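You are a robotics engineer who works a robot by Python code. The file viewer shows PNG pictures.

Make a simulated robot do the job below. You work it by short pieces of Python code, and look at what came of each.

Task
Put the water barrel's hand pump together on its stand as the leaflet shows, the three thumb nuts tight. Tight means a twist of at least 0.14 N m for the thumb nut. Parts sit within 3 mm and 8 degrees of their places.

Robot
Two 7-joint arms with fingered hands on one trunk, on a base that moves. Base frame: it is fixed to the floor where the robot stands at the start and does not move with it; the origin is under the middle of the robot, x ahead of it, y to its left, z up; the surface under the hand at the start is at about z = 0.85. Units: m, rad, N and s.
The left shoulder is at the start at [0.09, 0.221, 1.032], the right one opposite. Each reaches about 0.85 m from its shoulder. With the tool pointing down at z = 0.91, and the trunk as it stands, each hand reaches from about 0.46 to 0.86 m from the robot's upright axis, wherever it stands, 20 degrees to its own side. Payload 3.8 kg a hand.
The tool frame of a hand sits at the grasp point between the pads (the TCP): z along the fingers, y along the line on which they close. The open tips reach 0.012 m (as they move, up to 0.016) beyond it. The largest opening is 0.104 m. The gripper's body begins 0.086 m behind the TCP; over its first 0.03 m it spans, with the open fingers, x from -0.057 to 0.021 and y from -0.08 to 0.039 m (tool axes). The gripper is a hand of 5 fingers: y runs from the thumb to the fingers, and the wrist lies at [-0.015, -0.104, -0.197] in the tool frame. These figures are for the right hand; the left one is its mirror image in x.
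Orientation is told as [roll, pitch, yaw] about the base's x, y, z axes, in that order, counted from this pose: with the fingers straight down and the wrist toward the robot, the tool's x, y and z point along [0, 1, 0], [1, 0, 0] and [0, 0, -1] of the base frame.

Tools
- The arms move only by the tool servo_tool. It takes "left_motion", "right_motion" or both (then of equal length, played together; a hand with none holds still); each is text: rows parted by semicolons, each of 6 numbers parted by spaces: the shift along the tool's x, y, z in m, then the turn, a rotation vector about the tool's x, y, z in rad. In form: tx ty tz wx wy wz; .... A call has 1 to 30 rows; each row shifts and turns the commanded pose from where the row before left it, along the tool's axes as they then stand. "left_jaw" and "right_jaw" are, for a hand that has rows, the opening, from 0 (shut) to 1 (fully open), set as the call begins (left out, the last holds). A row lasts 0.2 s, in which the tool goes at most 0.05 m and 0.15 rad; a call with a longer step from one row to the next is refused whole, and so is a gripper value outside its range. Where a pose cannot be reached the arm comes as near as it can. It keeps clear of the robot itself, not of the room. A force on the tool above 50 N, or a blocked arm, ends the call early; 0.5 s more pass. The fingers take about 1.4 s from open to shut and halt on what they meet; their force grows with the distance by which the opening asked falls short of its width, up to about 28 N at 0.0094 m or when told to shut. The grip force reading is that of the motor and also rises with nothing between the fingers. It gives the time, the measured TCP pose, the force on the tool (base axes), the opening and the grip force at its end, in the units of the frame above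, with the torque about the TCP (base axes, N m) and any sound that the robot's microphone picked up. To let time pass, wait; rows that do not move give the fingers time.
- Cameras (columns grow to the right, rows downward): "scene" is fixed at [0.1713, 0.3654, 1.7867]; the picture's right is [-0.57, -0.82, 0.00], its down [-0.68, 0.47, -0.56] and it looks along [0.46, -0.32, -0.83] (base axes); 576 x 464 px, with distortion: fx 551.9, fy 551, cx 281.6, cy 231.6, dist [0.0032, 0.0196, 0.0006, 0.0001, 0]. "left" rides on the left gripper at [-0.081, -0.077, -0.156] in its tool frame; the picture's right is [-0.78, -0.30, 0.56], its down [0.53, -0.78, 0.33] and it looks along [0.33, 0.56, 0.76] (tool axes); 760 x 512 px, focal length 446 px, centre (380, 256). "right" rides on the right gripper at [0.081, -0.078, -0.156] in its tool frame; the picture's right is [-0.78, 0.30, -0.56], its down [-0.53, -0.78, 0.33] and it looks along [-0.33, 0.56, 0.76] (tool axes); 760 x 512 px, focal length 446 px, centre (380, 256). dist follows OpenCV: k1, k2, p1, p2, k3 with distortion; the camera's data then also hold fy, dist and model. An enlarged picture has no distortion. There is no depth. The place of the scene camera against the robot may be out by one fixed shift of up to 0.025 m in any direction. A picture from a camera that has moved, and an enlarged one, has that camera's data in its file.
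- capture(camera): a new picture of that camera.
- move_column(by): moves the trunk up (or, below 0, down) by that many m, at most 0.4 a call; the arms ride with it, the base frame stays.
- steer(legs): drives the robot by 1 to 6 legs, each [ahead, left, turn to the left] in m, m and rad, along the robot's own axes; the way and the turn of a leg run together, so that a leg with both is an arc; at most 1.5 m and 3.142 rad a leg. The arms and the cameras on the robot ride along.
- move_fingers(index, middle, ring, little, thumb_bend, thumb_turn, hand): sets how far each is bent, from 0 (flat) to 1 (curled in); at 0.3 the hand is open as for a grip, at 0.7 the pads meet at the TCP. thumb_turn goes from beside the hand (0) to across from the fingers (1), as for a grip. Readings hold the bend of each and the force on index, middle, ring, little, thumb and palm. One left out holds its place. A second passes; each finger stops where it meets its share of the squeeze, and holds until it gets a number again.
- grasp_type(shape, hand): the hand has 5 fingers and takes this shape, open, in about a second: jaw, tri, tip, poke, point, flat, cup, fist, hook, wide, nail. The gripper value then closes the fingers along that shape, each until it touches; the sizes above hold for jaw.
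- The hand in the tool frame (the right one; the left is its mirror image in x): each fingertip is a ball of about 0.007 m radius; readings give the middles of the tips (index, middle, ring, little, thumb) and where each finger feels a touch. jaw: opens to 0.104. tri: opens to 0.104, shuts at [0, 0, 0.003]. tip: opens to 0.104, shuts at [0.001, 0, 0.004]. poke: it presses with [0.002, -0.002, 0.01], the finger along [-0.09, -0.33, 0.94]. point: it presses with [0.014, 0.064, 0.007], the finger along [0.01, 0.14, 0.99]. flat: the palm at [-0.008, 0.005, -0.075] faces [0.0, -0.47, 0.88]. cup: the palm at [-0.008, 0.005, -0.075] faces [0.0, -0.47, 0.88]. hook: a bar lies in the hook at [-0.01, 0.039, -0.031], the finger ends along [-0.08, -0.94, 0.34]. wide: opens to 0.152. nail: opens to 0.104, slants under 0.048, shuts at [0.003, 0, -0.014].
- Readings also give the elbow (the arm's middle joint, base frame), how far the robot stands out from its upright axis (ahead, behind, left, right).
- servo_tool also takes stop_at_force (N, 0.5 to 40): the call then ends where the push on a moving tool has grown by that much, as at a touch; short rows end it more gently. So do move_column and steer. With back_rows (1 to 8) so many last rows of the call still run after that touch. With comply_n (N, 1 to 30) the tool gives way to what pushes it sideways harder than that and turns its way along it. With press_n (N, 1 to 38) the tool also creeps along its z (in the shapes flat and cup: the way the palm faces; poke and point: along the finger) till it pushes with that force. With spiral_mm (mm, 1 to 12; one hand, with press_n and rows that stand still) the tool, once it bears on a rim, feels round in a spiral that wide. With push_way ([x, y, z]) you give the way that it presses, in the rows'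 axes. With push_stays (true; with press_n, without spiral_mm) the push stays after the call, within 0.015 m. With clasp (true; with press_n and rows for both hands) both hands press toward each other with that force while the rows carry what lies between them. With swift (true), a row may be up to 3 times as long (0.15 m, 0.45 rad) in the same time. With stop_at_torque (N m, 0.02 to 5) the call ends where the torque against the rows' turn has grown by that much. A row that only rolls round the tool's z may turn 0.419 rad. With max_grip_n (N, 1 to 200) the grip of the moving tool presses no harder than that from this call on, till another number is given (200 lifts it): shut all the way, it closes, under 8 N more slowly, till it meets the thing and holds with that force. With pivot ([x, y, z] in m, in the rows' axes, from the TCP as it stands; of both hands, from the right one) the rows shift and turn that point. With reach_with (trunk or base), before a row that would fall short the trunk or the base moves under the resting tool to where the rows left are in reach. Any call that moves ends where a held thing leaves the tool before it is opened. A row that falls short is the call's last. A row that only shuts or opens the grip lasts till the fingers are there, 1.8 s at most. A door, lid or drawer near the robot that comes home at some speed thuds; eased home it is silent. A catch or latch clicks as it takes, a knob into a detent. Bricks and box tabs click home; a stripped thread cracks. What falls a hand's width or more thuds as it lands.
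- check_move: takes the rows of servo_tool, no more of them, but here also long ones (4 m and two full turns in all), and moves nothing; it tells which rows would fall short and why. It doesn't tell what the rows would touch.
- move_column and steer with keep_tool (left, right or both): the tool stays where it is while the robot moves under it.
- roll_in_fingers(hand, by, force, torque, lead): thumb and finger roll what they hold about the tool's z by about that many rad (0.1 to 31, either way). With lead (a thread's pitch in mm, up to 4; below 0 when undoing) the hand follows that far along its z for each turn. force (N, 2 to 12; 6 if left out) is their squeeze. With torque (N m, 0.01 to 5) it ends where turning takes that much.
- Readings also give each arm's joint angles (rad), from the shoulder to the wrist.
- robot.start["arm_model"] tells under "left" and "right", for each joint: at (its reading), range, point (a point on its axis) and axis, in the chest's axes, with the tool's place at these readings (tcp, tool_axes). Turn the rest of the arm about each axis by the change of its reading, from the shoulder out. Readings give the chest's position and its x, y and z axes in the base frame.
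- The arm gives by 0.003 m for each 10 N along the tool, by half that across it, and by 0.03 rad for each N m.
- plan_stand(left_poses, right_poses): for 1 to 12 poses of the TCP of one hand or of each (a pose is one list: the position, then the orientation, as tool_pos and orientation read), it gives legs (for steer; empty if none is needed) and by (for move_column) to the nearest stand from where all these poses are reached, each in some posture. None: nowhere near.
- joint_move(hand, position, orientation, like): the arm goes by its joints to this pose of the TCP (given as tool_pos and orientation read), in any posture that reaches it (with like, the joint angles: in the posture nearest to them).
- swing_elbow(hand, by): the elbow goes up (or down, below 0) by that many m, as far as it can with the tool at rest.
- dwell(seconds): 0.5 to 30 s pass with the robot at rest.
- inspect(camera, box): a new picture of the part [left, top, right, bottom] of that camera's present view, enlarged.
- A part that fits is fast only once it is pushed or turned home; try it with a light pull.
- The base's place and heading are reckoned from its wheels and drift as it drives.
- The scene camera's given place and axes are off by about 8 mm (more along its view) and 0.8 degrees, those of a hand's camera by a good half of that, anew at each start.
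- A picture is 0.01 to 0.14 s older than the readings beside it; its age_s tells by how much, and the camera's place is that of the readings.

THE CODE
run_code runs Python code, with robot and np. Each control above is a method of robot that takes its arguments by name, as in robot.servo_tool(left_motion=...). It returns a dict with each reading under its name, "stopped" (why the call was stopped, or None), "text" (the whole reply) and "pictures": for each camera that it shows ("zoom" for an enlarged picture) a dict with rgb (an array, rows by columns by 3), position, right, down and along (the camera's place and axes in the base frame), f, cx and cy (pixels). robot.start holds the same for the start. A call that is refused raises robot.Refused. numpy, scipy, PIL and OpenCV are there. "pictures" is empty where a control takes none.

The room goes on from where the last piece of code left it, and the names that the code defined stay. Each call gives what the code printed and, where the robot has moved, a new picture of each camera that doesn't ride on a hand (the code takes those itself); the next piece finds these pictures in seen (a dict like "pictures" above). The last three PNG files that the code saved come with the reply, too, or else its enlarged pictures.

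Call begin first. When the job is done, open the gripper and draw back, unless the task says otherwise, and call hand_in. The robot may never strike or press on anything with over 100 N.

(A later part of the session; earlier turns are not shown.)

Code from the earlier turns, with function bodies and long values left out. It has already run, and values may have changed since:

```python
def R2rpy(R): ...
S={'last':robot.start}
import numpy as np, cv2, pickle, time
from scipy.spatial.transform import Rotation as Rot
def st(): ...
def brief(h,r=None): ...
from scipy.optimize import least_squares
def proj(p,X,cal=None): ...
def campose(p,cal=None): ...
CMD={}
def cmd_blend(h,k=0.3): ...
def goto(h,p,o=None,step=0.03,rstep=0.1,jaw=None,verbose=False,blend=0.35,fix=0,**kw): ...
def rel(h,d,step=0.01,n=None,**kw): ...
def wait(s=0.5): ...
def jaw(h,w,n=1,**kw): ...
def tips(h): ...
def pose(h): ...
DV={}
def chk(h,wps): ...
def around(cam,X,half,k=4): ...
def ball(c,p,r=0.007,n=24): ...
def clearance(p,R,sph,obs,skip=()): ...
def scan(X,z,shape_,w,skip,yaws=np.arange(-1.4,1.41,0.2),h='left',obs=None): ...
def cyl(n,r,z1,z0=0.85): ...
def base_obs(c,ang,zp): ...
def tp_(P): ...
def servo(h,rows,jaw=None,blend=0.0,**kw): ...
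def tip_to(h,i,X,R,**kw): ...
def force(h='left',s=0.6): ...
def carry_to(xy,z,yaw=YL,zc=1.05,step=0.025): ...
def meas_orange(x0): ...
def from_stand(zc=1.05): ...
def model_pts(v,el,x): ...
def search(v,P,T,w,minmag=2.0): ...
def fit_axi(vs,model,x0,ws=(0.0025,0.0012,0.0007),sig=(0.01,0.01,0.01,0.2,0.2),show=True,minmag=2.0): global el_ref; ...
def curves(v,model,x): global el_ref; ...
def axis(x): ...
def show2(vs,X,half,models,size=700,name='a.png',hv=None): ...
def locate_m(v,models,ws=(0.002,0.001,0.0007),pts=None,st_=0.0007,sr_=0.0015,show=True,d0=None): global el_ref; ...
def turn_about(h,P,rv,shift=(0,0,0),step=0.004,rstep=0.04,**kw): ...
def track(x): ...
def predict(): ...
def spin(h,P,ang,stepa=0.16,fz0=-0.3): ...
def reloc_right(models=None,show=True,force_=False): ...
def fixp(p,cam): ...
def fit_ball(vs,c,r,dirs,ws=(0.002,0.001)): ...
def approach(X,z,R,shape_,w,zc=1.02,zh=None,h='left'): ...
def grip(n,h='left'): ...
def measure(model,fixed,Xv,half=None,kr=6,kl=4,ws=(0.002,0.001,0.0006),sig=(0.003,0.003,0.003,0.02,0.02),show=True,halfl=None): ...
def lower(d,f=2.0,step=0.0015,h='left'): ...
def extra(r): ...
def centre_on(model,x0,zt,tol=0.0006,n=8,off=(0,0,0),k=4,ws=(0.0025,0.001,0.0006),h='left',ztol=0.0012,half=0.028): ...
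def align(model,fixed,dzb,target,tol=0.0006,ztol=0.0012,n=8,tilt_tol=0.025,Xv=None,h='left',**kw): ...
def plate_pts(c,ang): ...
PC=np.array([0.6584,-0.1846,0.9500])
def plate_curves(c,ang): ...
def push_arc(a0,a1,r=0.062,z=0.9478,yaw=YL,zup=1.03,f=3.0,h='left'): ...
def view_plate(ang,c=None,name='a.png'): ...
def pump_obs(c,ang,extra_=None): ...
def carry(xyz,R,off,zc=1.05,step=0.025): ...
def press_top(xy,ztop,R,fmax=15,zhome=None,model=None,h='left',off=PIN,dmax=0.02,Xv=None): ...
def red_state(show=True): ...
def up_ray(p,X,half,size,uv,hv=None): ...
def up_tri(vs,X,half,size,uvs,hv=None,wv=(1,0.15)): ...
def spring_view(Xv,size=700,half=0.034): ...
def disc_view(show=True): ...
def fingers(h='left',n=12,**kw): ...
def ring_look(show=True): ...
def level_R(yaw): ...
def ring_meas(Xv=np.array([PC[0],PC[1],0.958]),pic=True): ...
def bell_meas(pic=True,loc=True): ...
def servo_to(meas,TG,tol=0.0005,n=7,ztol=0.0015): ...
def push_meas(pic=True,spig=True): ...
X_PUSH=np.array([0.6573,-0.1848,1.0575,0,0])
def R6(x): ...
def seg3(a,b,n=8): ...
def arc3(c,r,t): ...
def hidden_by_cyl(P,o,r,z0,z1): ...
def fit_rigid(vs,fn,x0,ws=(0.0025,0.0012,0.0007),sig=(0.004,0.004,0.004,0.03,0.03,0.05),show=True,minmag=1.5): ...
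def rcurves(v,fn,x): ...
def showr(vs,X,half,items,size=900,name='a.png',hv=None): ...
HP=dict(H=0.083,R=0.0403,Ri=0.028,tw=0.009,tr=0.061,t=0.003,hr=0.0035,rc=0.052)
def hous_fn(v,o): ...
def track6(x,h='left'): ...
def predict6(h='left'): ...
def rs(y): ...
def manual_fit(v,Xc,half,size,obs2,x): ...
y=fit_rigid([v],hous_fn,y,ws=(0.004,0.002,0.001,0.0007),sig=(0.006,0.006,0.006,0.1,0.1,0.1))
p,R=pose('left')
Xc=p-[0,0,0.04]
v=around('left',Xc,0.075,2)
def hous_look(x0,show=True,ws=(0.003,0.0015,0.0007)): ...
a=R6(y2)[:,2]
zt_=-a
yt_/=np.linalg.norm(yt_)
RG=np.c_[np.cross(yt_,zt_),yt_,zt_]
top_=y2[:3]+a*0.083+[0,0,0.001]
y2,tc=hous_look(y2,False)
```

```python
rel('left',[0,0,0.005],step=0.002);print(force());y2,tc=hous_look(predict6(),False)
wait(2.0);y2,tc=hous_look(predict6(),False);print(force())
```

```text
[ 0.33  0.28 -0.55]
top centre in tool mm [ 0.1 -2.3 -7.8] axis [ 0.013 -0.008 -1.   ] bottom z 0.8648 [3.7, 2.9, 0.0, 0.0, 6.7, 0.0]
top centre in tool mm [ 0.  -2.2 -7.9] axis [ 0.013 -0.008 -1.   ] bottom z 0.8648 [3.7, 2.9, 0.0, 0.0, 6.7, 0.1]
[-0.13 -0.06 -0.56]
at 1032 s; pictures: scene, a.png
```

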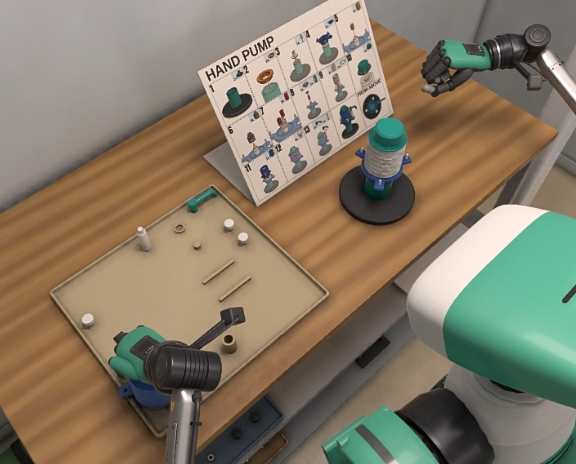

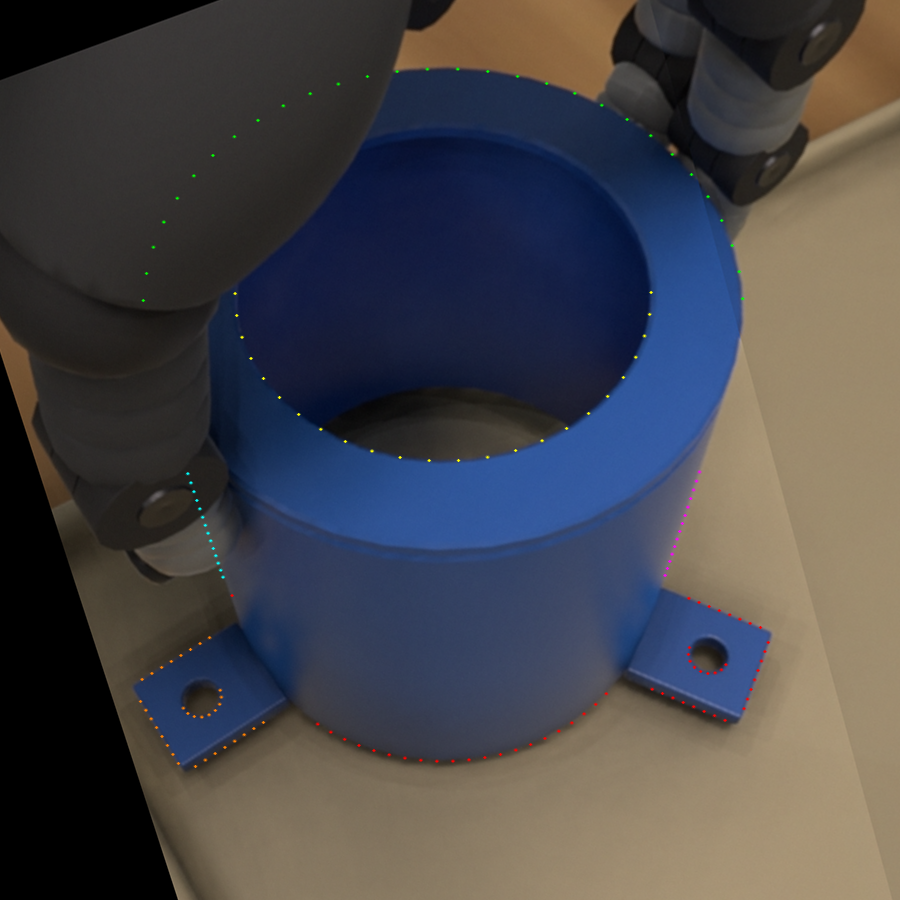

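```python
rel('left',[0,0,0.02],step=0.004)
def hand_for(xd,h='left'):
    """hand pose that puts the tracked part at pose xd"""
    t,Q=S['h6'];R=R6(xd)@Q.T;return np.array(xd[:3])-R@t,R
goto('left',*hand_for(np.r_[0.59,0.34,0.93,0,0,np.radians(65)]),step=0.01,rstep=0.04);wait();y2,tc=hous_look(predict6(),False)
xd=np.r_[PC[0],PC[1],1.08,0,0,np.radians(11.5)]
w1=hand_for(np.r_[0.62,0.28,1.08,0,0,np.radians(50)]);w2=hand_for(np.r_[0.66,0.08,1.08,0,0,np.radians(30)]);w3=hand_for(xd);w4=hand_for(np.r_[xd[:2],0.95,xd[3:]])
print(chk('left',[w1,w2,w3,w4]),R2rpy(w3[1]),w3[0])
goto('left',*w1,step=0.02,rstep=0.06);goto('left',*w2,step=0.02,rstep=0.06);wait();y2,tc=hous_look(predict6(),False);print(st()['left_joint angles'])
```

```text
top centre in tool mm [ 0.3  1.6 -8.6] axis [ 0.011 -0.004 -1.   ] bottom z 0.9322 [3.5, 3.3, 0.1, 0.0, 6.8, 0.0]
every row is in reach [ 0.0108  0.0039 -0.7417] [ 0.657  -0.1836  1.1544]
top centre in tool mm [ 0.3  0.4 -8.9] axis [ 0.008 -0.003 -1.   ] bottom z 1.0780 [3.6, 3.2, 0.0, 0.0, 6.7, 0.0]
[2.327, 0.581, -1.222, 1.499, 1.583, -1.646, 0.552]
at 1042 s; pictures: scene, a.png
```

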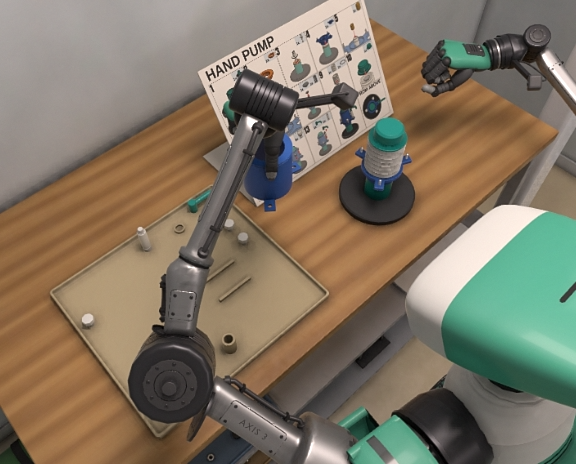

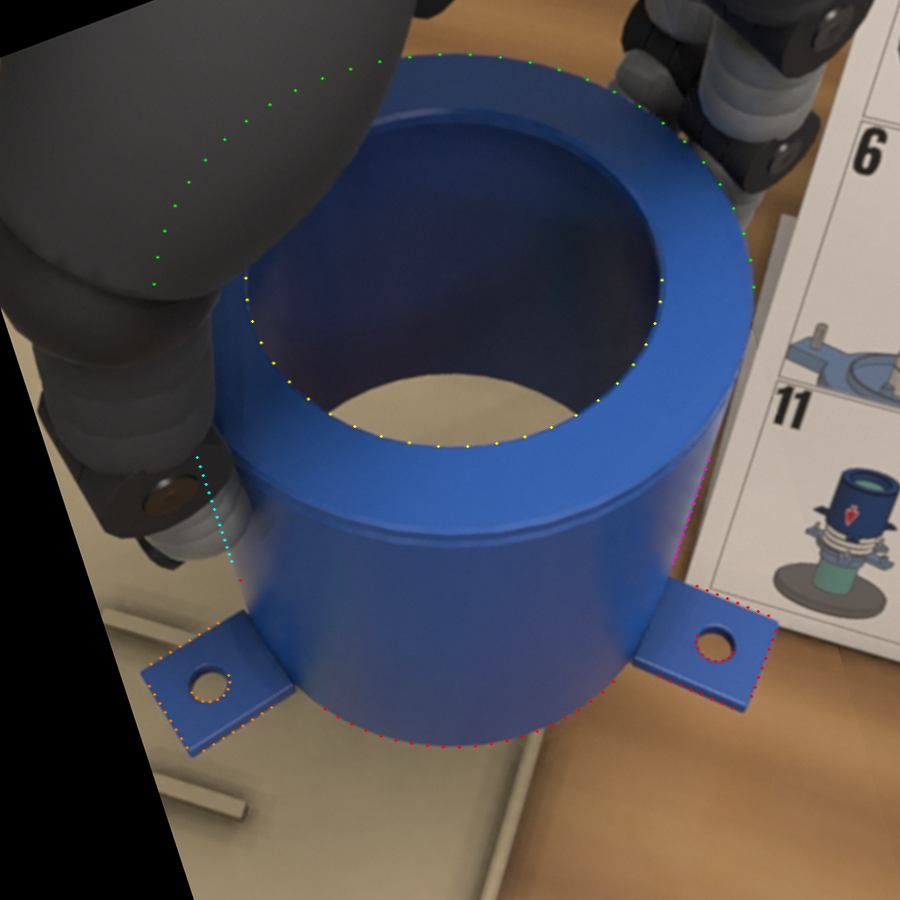

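```python
goto('left',*hand_for(xd),step=0.02,rstep=0.06);wait();cmd_blend('left',0.4)
goto('left',*hand_for(np.r_[X_PUSH[:2],1.066,xd[3:]]),step=0.005,stop_at_force=2,verbose=True);wait()
code='''
def sil3(c,r,z0,z1,o,n=8):
    c=np.array([c[0],c[1],0.]);d=o[:2]-c[:2];D=np.linalg.norm(d);az=np.arctan2(d[1],d[0]);L=[]
    for s in (1,-1):
        a=az+s*np.arccos(r/D);q=c+r*np.array([np.cos(a),np.sin(a),0]);L.append(seg3(q+[0,0,z0],q+[0,0,z1],n))
    return np.vstack([l[0] for l in L]),np.vstack([l[1] for l in L])
PP=dict(occ=0.037,z0=0.0015,z1=0.0125,sr=0.0024)
def pump_fn(v,o):
    out=[];az=np.arctan2(o[1],o[0])
    def add(nm,PT):
        P,T=PT;k=~hidden_by_cyl(P,o,PP['occ'],0.0005,0.08);out.append((nm,(P[k],T[k])))
    for i in range(3):
        Rk=Rot.from_rotvec([0,0,i*2*np.pi/3]).as_matrix();ol=Rk.T@o;L=[]
        if PP['z1']>0: add('stud%d'%i,sil3(Rk@[0.052,0,0],PP['sr'],PP['z0'],PP['z1'],o))
        for s in (1,-1):
            z=-0.0075 if ol[1]*s>0.008 else -0.0004;L.append(seg3([0.044,s*0.0079,z],[0.061,s*0.0079,z]))
        z=-0.0075 if ol[0]>0.061 else -0.0004;L.append(seg3([0.0608,-0.008,z],[0.0608,0.008,z]))
        add('arm%d'%i,(np.vstack([l[0] for l in L])@Rk.T,np.vstack([l[1] for l in L])@Rk.T))
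    return out
'''
open('lib17.py','w').write(code);exec(code)
XPL=np.r_[0.6587,-0.1847,0.950,0,0,np.radians(11.5)]
reloc_right();Xv=np.array([PC[0],PC[1],1.02]);vr=around('right',Xv,0.085,2);vl=around('left',Xv+[0,0,0.02],0.08,2);vl['dv']=np.zeros(6)
xpl=fit_rigid([vr,vl],pump_fn,XPL,sig=(0.002,0.002,0.001,0.003,0.003,0.03))
xh=fit_rigid([vr,vl],hous_fn,predict6(),ws=(0.003,0.0015,0.0007))
showr([vr,vl],Xv+[0,0,0.01],0.095,[(pump_fn,xpl),(hous_fn,xh)],950)
```

```text
left pos [ 0.6575 -0.1881  1.1405] rpy [ 0.008  0.008 -0.745] F [-0.3, 0.3, -0.9] T [0.0, 0.01, -0.01] w 0.0738 grip 7.2 ff [3.2, 3.0, 0.1, 0.0, 6.0, 0.0] stop=None
pose [ 0.6591 -0.184   0.9493 -0.0004  0.0006] yaw 13.00 rstud0:0.08(7) rarm0:0.27(11) rstud1:0.11(11) rarm1:0.09(12) rstud2:0.14(13) lstud1:0.58(6) larm1:0.12(24) lstud2:0.34(16) larm2:0.45(18)
pose [ 0.6585 -0.1847  1.0659  0.0053 -0.0075] yaw 11.02 rbot:0.14(18) rtab0:0.22(19) rtab2:0.07(22) lbot:0.08(20) ltop:0.30(12) lhole:0.15(22) lsil:0.06(14) lsil:0.40(5) ltab1:0.20(27) ltab2:0.15(33)
at 1048 s; pictures: scene, a.png
```

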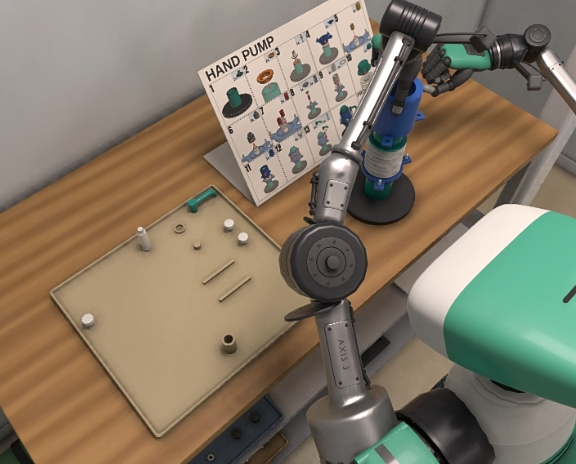

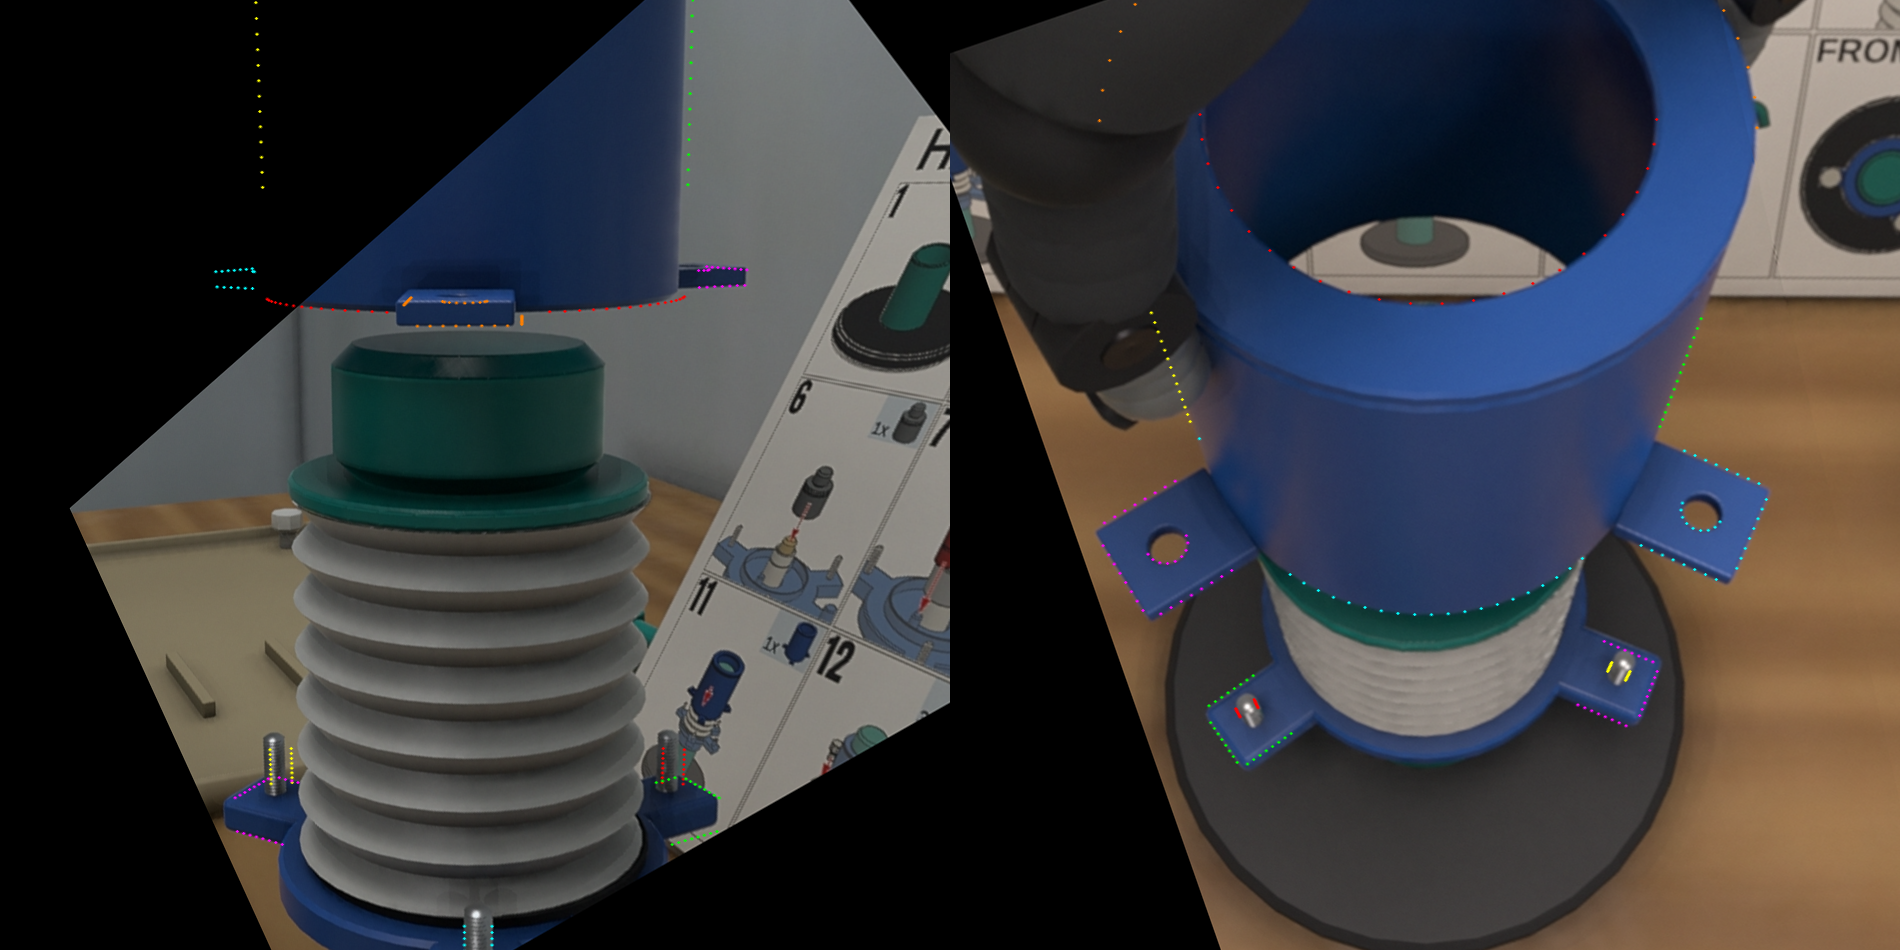

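```python
code='''
def fit_multi(vs,items,ws=(0.003,0.0015,0.0007),cs=(0.0008,0.002),show=True,minmag=1.5):
    X0=[np.array(i[1],float) for i in items];SG=[np.array(i[2],float) for i in items];D0=[np.array(v.get('dv',np.zeros(6)),float) for v in vs]
    z0=np.concatenate(X0+D0);sg=np.concatenate(SG+[np.array([cs[0]]*3+[cs[1]]*3)]*len(vs));z=z0.copy();n=len(items)
    for w in ws:
        for it in range(2):
            E=[]
            for j,v in enumerate(vs):
                v['dv']=z[6*(n+j):6*(n+j+1)].copy()
                for i,item in enumerate(items):
                    x=z[6*i:6*i+6];R=R6(x);o=R.T@(campose(v)[0]-x[:3]);Ps=[];es=[];nms=[]
                    for nm,(P,T) in item[0](v,o):
                        if len(P)==0: continue
                        e=search(v,x[:3]+P@R.T,T@R.T,min(w,0.0016) if nm.startswith('rib') else w,minmag)
                        if len(e[0]): Ps.append(P[e[0]]);es.append(e);nms+=[nm]*len(e[0])
                    if Ps: E.append((j,i,np.vstack(Ps),np.vstack([e[1] for e in es]),np.vstack([e[2] for e in es]),np.concatenate([[e[3]]*len(e[0]) for e in es]),np.array(nms)))
            sc=max(0.15,w*1000/5)
            def rs(y,split=False):
                L=[]
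                for j,i,P,uv,N,s,nm in E:
                    vs[j]['dv']=y[6*(n+j):6*(n+j+1)];x=y[6*i:6*i+6];L.append(((proj(vs[j],x[:3]+P@R6(x).T)-uv)*N).sum(1)*s*1000)
                if split: return L
                q=np.concatenate(L)/sc;return np.r_[np.sign(q)*np.sqrt(np.log1p(q*q))*0.5,(y-z0)/sg]
            z=least_squares(rs,z,x_scale=np.minimum(sg,0.01),max_nfev=30).x
    L=rs(z,True)
    for j,v in enumerate(vs): v['dv']=z[6*(n+j):6*(n+j+1)].copy()
    if show:
        for (j,i,P,uv,N,s,nm),l in zip(E,L): print(vs[j]['cam'][0],i,' '.join('%s:%.2f(%d)'%(k,np.median(np.abs(l[nm==k])),(nm==k).sum()) for k in dict.fromkeys(nm)))
        for v in vs: print(v['cam'],'dv',np.round(v['dv']*1000,1))
    return [z[6*i:6*i+6].copy() for i in range(n)]
CP=dict(zmax=1.0)
def bell_fn(v,o):
    """origin: bellows foot"""
    az=np.arctan2(o[1],o[0]);out=[]
    for k in range(0,7):
        if 0.0105*k<CP['zmax'] and (v['cam']!='left' or k==0): out.append(('rib',arc3([0,0,0.0105*k],0.0357,az+np.linspace(-1.35,1.35,24))))
    return out
def cap_fn(v,o):
    """origin: top of the push cap"""
    az=np.arctan2(o[1],o[0])
    if v['cam']=='left': return [('fl',arc3([0,0,-0.0297],0.0357,az+np.linspace(-1.0,1.0,20)))]
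    return [('body',sil3([0,0],0.0268,-0.022,-0.005,o)),('fls',sil3([0,0],0.0357,-0.030,-0.027,o,4))]
'''
open('lib18.py','w').write(code);exec(code)
HP['t']=0.004
SP=(0.0004,0.0004,0.0004,0.002,0.002,0.03);SB=(0.0008,0.0008,0.0005,0.003,0.003,0.001);SH=(0.004,0.004,0.004,0.03,0.03,0.05)
XBL=np.r_[0.6578,-0.1848,0.9535,0,0,0];XCP=np.r_[X_PUSH[:3],0,0,0]
vr['dv']=DV['right'][1].copy();vl['dv']=np.zeros(6)
xpl,xbl,xcp,xh=fit_multi([vr,vl],[(pump_fn,XPL,SP),(bell_fn,XBL,SB),(cap_fn,XCP,SB),(hous_fn,predict6(),SH)])
for n_,x_ in zip(('plate','bellows','cap','housing'),(xpl,xbl,xcp,xh)): print(n_,np.round(x_[:5],4),'%.2f'%np.degrees(x_[5]))
showr([vr,vl],Xv+[0,0,0.01],0.095,[(pump_fn,xpl),(bell_fn,xbl),(cap_fn,xcp),(hous_fn,xh)],950)
```

```text
r 0 stud0:0.10(9) arm0:0.34(18) stud1:0.16(15) arm1:0.17(18) stud2:0.12(8)
r 1 rib:0.07(164)
r 2 body:0.05(16) fls:0.17(7)
r 3 bot:0.16(19) sil:0.11(14) tab0:0.06(13) tab2:0.25(30)
l 0 stud1:0.54(2) arm1:0.36(19) stud2:0.30(16) arm2:0.52(18)
l 1 rib:0.09(24)
l 2 fl:0.06(20)
l 3 bot:0.27(21) top:0.06(12) hole:0.06(23) sil:0.14(20) tab1:0.09(26) tab2:0.10(33)
right dv [ 1.3 -0.6 -1.4 -1.3  2.   2.1]
left dv [ 0.4 -0.2 -1.1  0.9 -1.9 -2.8]
plate [ 0.6587 -0.1847  0.9502  0.0005 -0.    ] 13.68
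bellows [ 0.6581 -0.1845  0.9531  0.0013  0.0025] -0.00
cap [ 0.6579 -0.1842  1.0573  0.0002 -0.    ] 0.00
housing [ 0.658  -0.1851  1.066   0.0048 -0.0048] 11.29
at 1048 s; pictures: a.png
```

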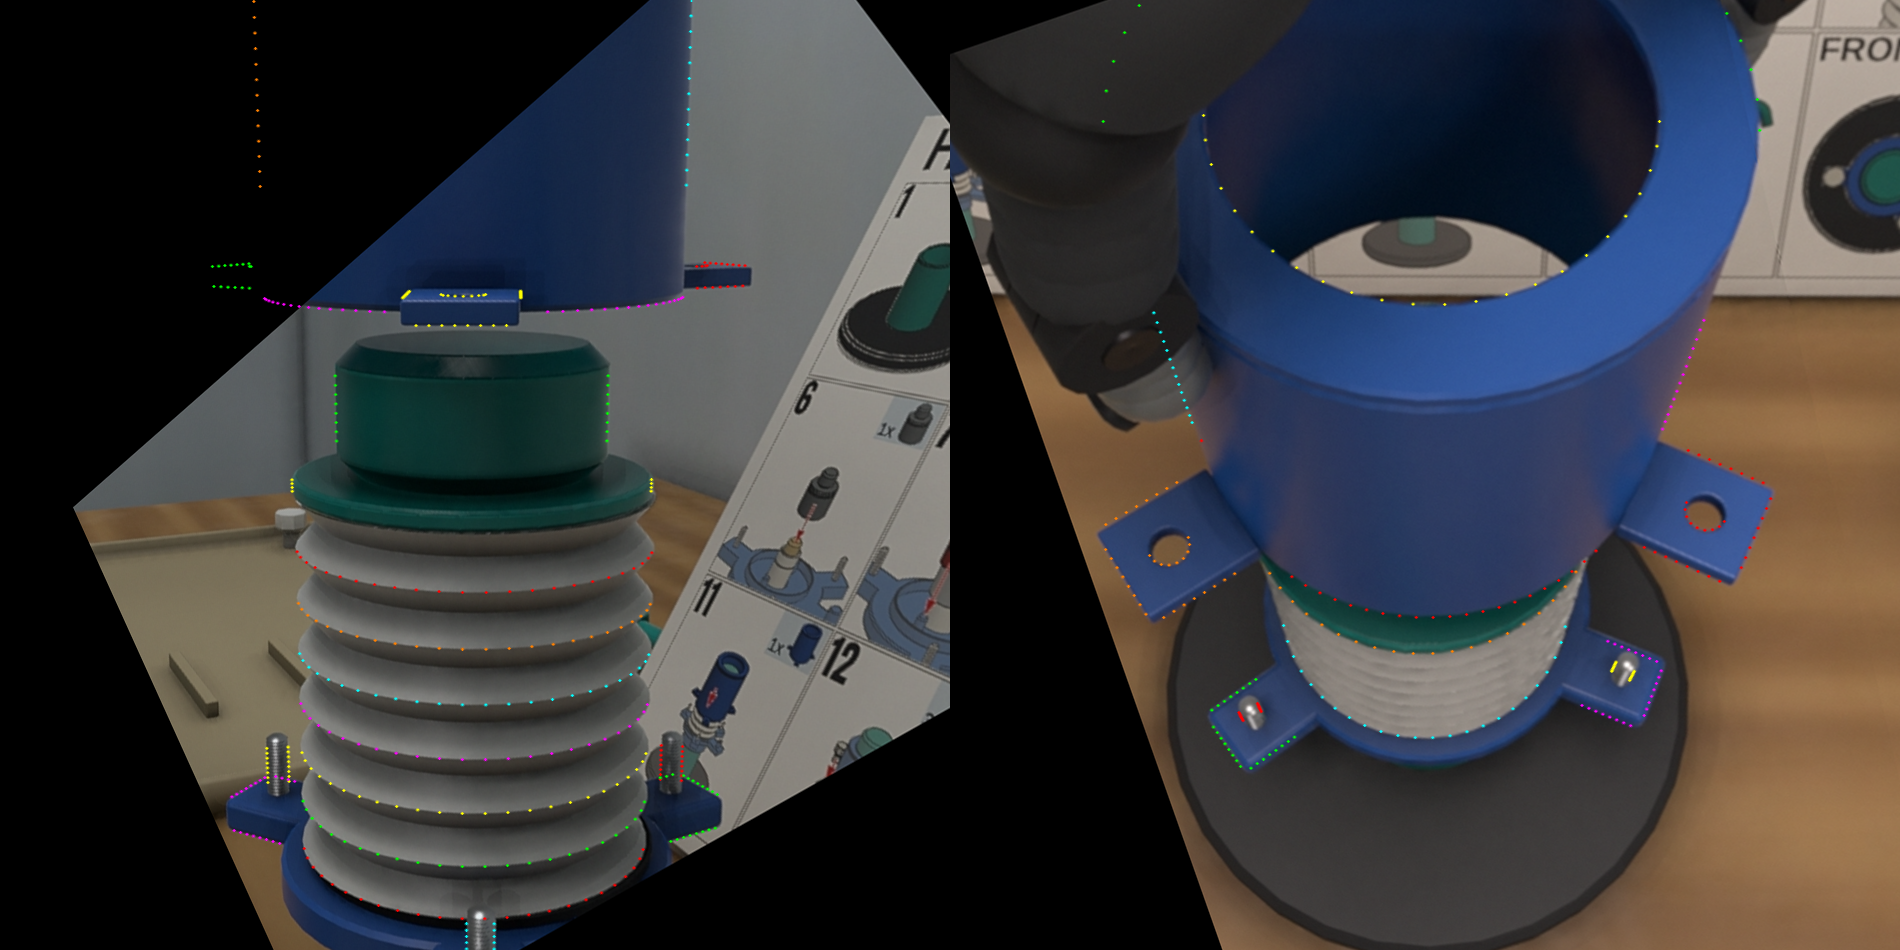

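```python
XPL[5]=np.radians(13.4);track6(xh);XBL[:2]=xbl[:2];XCP[:2]=xcp[:2]
def hous_meas(pic=True,parts='pbc',zv=1.0,half=0.08,ws=(0.003,0.0015,0.0007)):
    Xv=np.array([PC[0],PC[1],zv]);vr=around('right',Xv,half,2);vl=around('left',Xv+[0,0,0.01],half,2);vl['dv']=np.zeros(6);vr['dv']=S.get('dvr',np.zeros(6)).copy()
    it=[(hous_fn,predict6(),SH),(pump_fn,XPL,SP)]+([(bell_fn,XBL,SB)] if 'b' in parts else [])+([(cap_fn,XCP,SB)] if 'c' in parts else [])
    xs=fit_multi([vr,vl],it,show=False,ws=ws);S['dvr']=vr['dv'].copy();S['v']=[vr,vl];xh=xs[0];track6(xh);S['xs6']=xs
    print('housing - plate mm',np.round((xh[:3]-xs[1][:3])*1000,1),'tilt',np.round(xh[3:5]-xs[1][3:5],3),'yaw %.2f plate %.2f'%(np.degrees(xh[5]),np.degrees(xs[1][5])),[np.round((x[:2]-xs[1][:2])*1000,1) for x in xs[2:]])
    if pic: showr([vr,vl],Xv,half+0.005,[(i[0],x) for i,x in zip(it,xs)],950)
    return xs
def move_part(xc,xd,h='left',step=0.004,**kw):
    """move the held part from its measured pose xc to xd"""
    Q=R6(xd)@R6(xc).T;p,R=CMD[h];return goto(h,xd[:3]+Q@(p-xc[:3]),Q@R,step=step,rstep=0.03,blend=0,**kw)
S['dvr']=vr['dv'].copy()
move_part(xh,np.r_[0.658,-0.1845,1.036,0,0,XPL[5]],stop_at_force=2);wait()
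xs=hous_meas(parts='pb')
```

```text
housing - plate mm [ 0.6  1.2 87.2] tilt [ 0.005 -0.007] yaw 13.22 plate 13.73 [array([-0.5,  0.3])]
at 1051 s; pictures: scene, a.png
```

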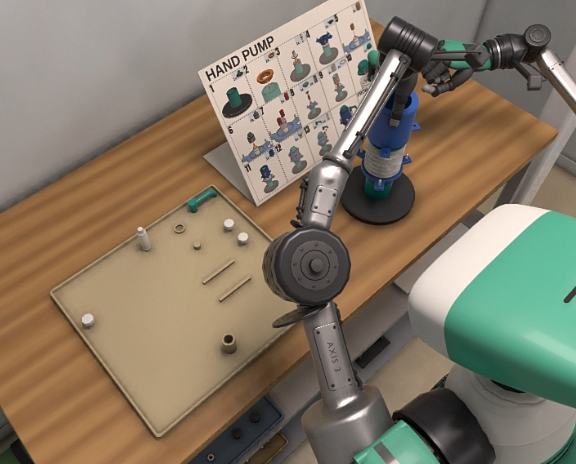

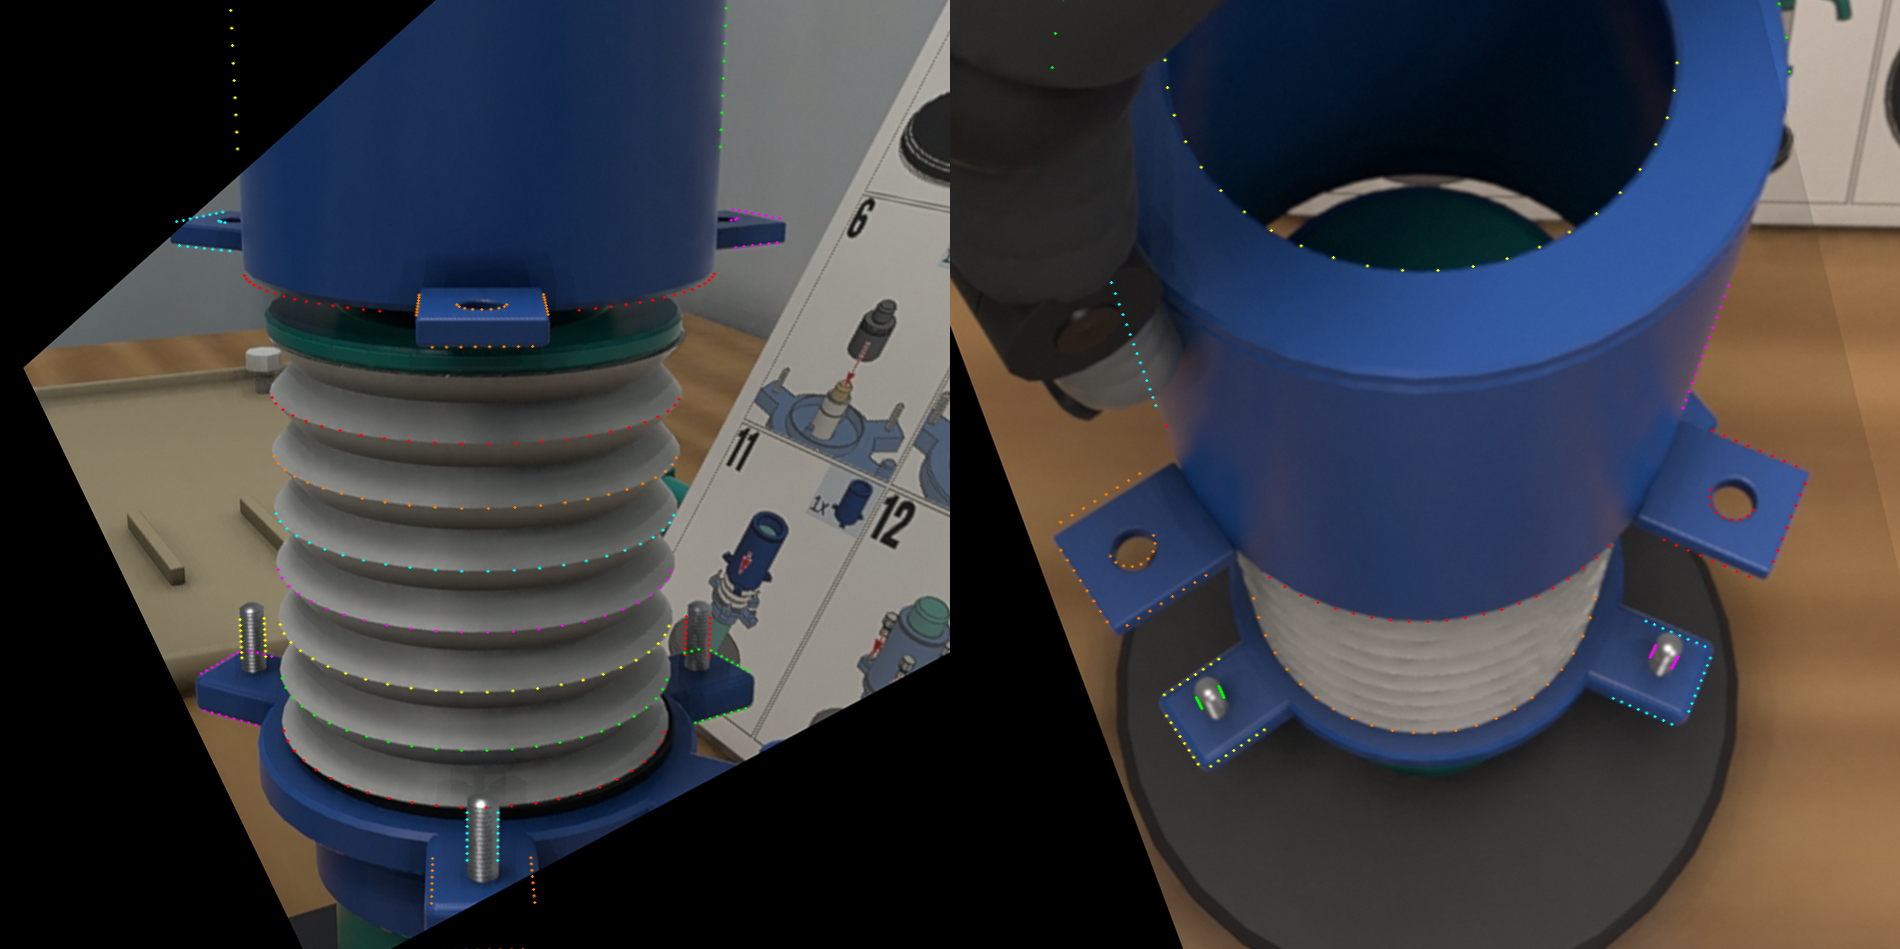

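```python
rel('left',[-0.0009,-0.0007,-0.002],step=0.002);wait();xs=hous_meas(pic=False,parts='pb')
e=xs[2][:2]-xs[0][:2]
r=rel('left',[e[0]*0.7,e[1]*0.7,-0.003],step=0.001,stop_at_force=1.5)
r=rel('left',[0,0,-0.022],step=0.002,stop_at_force=1.5);print(r['stopped'],force(),brief('left'))
rel('right',[0,0,-0.03],step=0.01);wait();S['dvr']=np.zeros(6);CP['zmax']=0.045
xs=hous_meas(parts='pb',zv=0.985,half=0.075)
```

```text
housing - plate mm [-0.6 -1.7 85.3] tilt [-0.01   0.003] yaw 14.27 plate 13.65 [array([-0.6,  0.3])]
None [ 0.06 -0.01 -0.97] left pos [ 0.6591 -0.1879  1.0846] rpy [ 0.007  0.001 -0.709] F [0.2, 0.0, -0.7] T [0.02, 0.0, -0.02] w 0.0726 grip 7.1 ff [3.0, 3.2, 0.0, 0.0, 6.2, 0.0] stop=None
housing - plate mm [-0.8 -0.2 60.5] tilt [-0.005  0.012] yaw 13.86 plate 13.23 [array([-0.3, -0.1])]
at 1058 s; pictures: scene, a.png
```

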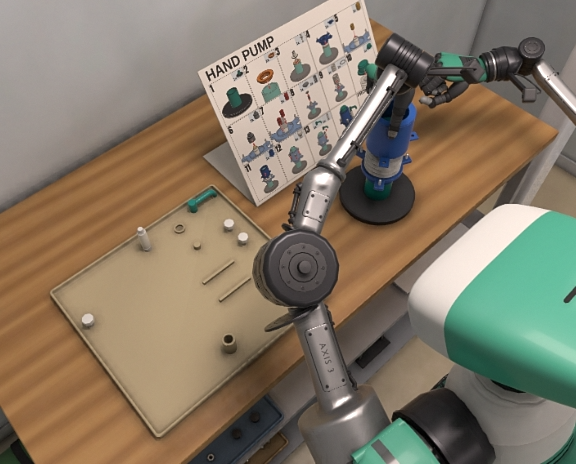

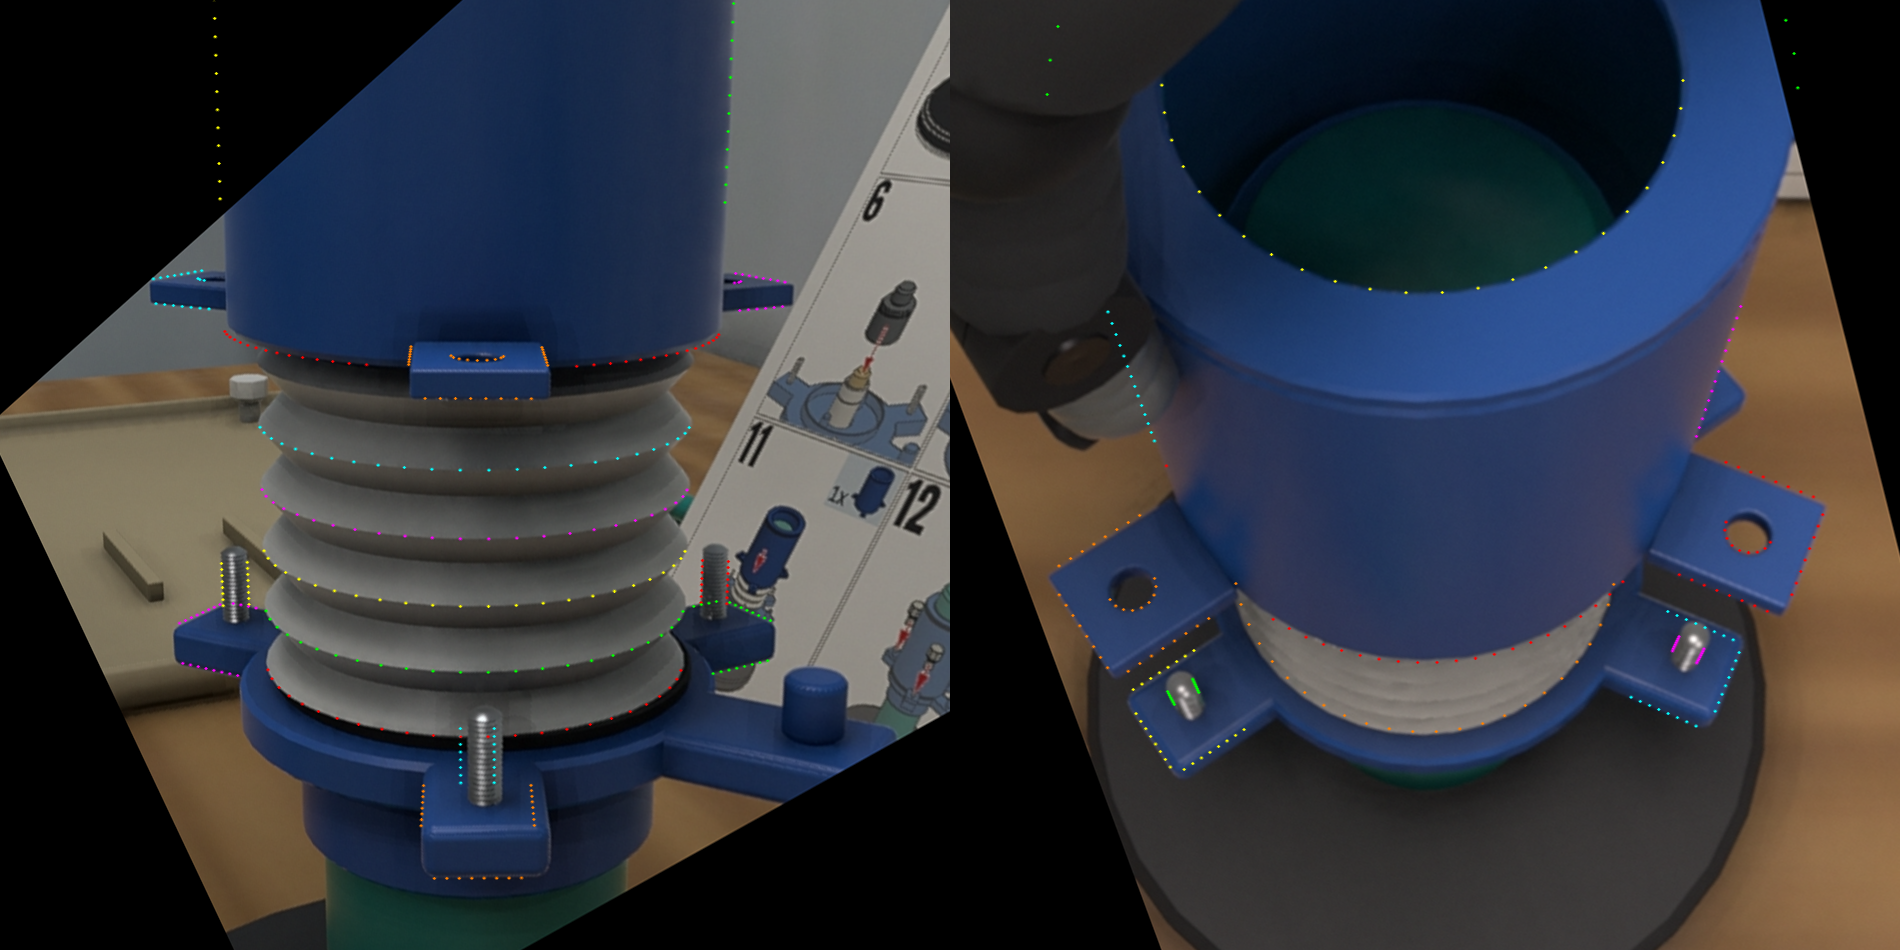

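```python
code=open('lib17.py').read().replace('0.0079','0.0089').replace('ol[1]*s>0.008','ol[1]*s>0.009').replace('[0.0608,-0.008,z],[0.0608,0.008,z]','[0.0608,-0.009,z],[0.0608,0.009,z]')
open('lib17.py','w').write(code);exec(code)
XPL[5]=np.radians(14.2)
xs=hous_meas(pic=False,parts='pb',zv=0.985,half=0.075)
r=move_part(xs[0],np.r_[xs[1][:2]+[-0.0002,0],0.990,0,0,xs[1][5]],step=0.002,stop_at_force=1.5);print(force());CP['zmax']=0.025
xs=hous_meas(pic=False,parts='pb',zv=0.975,half=0.075)
r=move_part(xs[0],np.r_[xs[1][:2],0.968,0,0,xs[1][5]],step=0.002,stop_at_force=1.5);print(force());CP['zmax']=0.005
xs=hous_meas(parts='pb',zv=0.975,half=0.075)
```

```text
housing - plate mm [-0.8 -0.2 60.7] tilt [-0.004  0.009] yaw 13.79 plate 14.04 [array([-0.6,  0.2])]
[-0.43 -0.15 -0.68]
housing - plate mm [ 0.4  1.6 38.6] tilt [-0.005  0.002] yaw 13.07 plate 13.94 [array([-0.5,  0.3])]
[ 0.39  0.15 -0.57]
housing - plate mm [-0.9 -1.3 18.5] tilt [0.002 0.004] yaw 14.76 plate 14.25 [array([-0.9, -0.9])]
at 1065 s; pictures: scene, a.png
```

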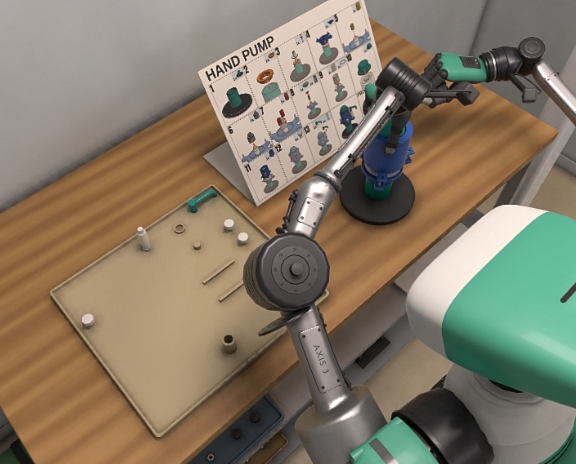

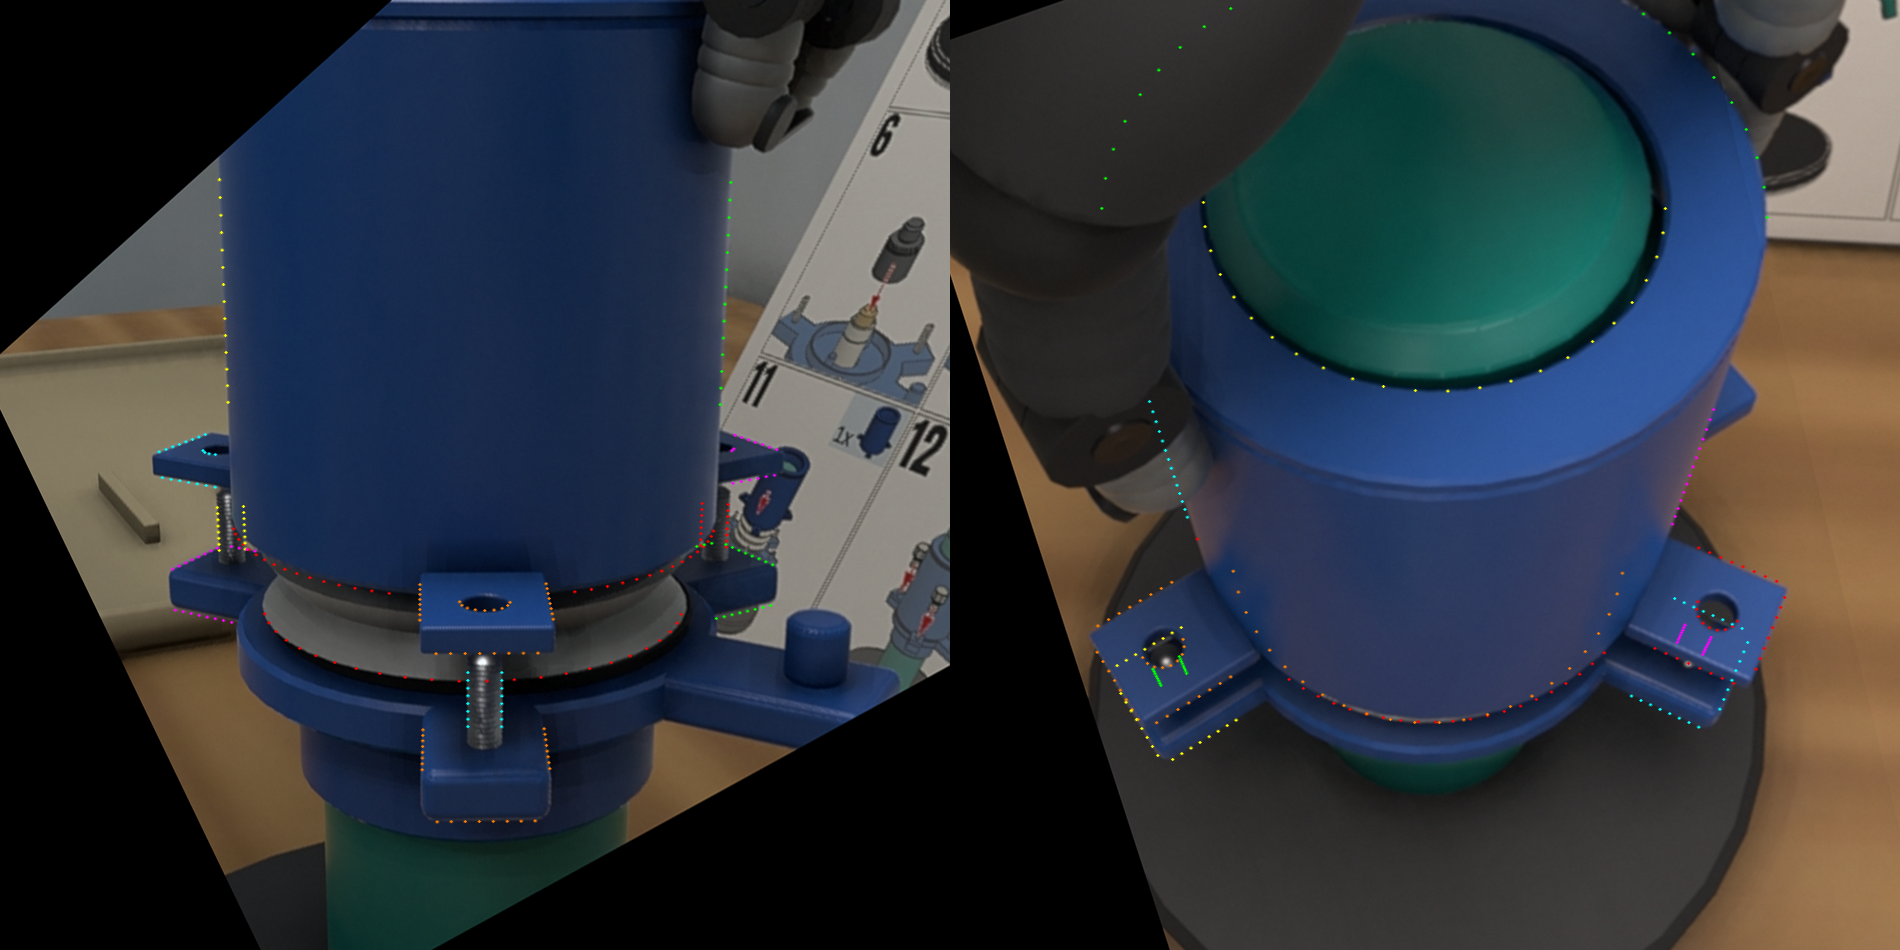

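```python
PP['occ']=0.0415
x=xs[0];xd=x.copy();xd[:3]+=[0.0007,0.0009,-0.002];xd[5]-=np.radians(0.4)
move_part(x,xd,step=0.002);wait()
xs=hous_meas(pic=False,parts='p',zv=0.975,half=0.075)
e=xs[1][:2]-xs[0][:2]
r=rel('left',[e[0]*0.5,e[1]*0.5,-0.008],step=0.001,stop_at_force=1.5);print(r['stopped'],force())
xs=hous_meas(parts='p',zv=0.975,half=0.075)
```

```text
housing - plate mm [ 0.1 -0.9 16. ] tilt [0.002 0.004] yaw 14.83 plate 14.29 []
None [-0.29 -0.14 -0.57]
housing - plate mm [-0.1 -0.6  8.7] tilt [-0.006  0.007] yaw 14.94 plate 15.06 []
at 1069 s; pictures: scene, a.png
```

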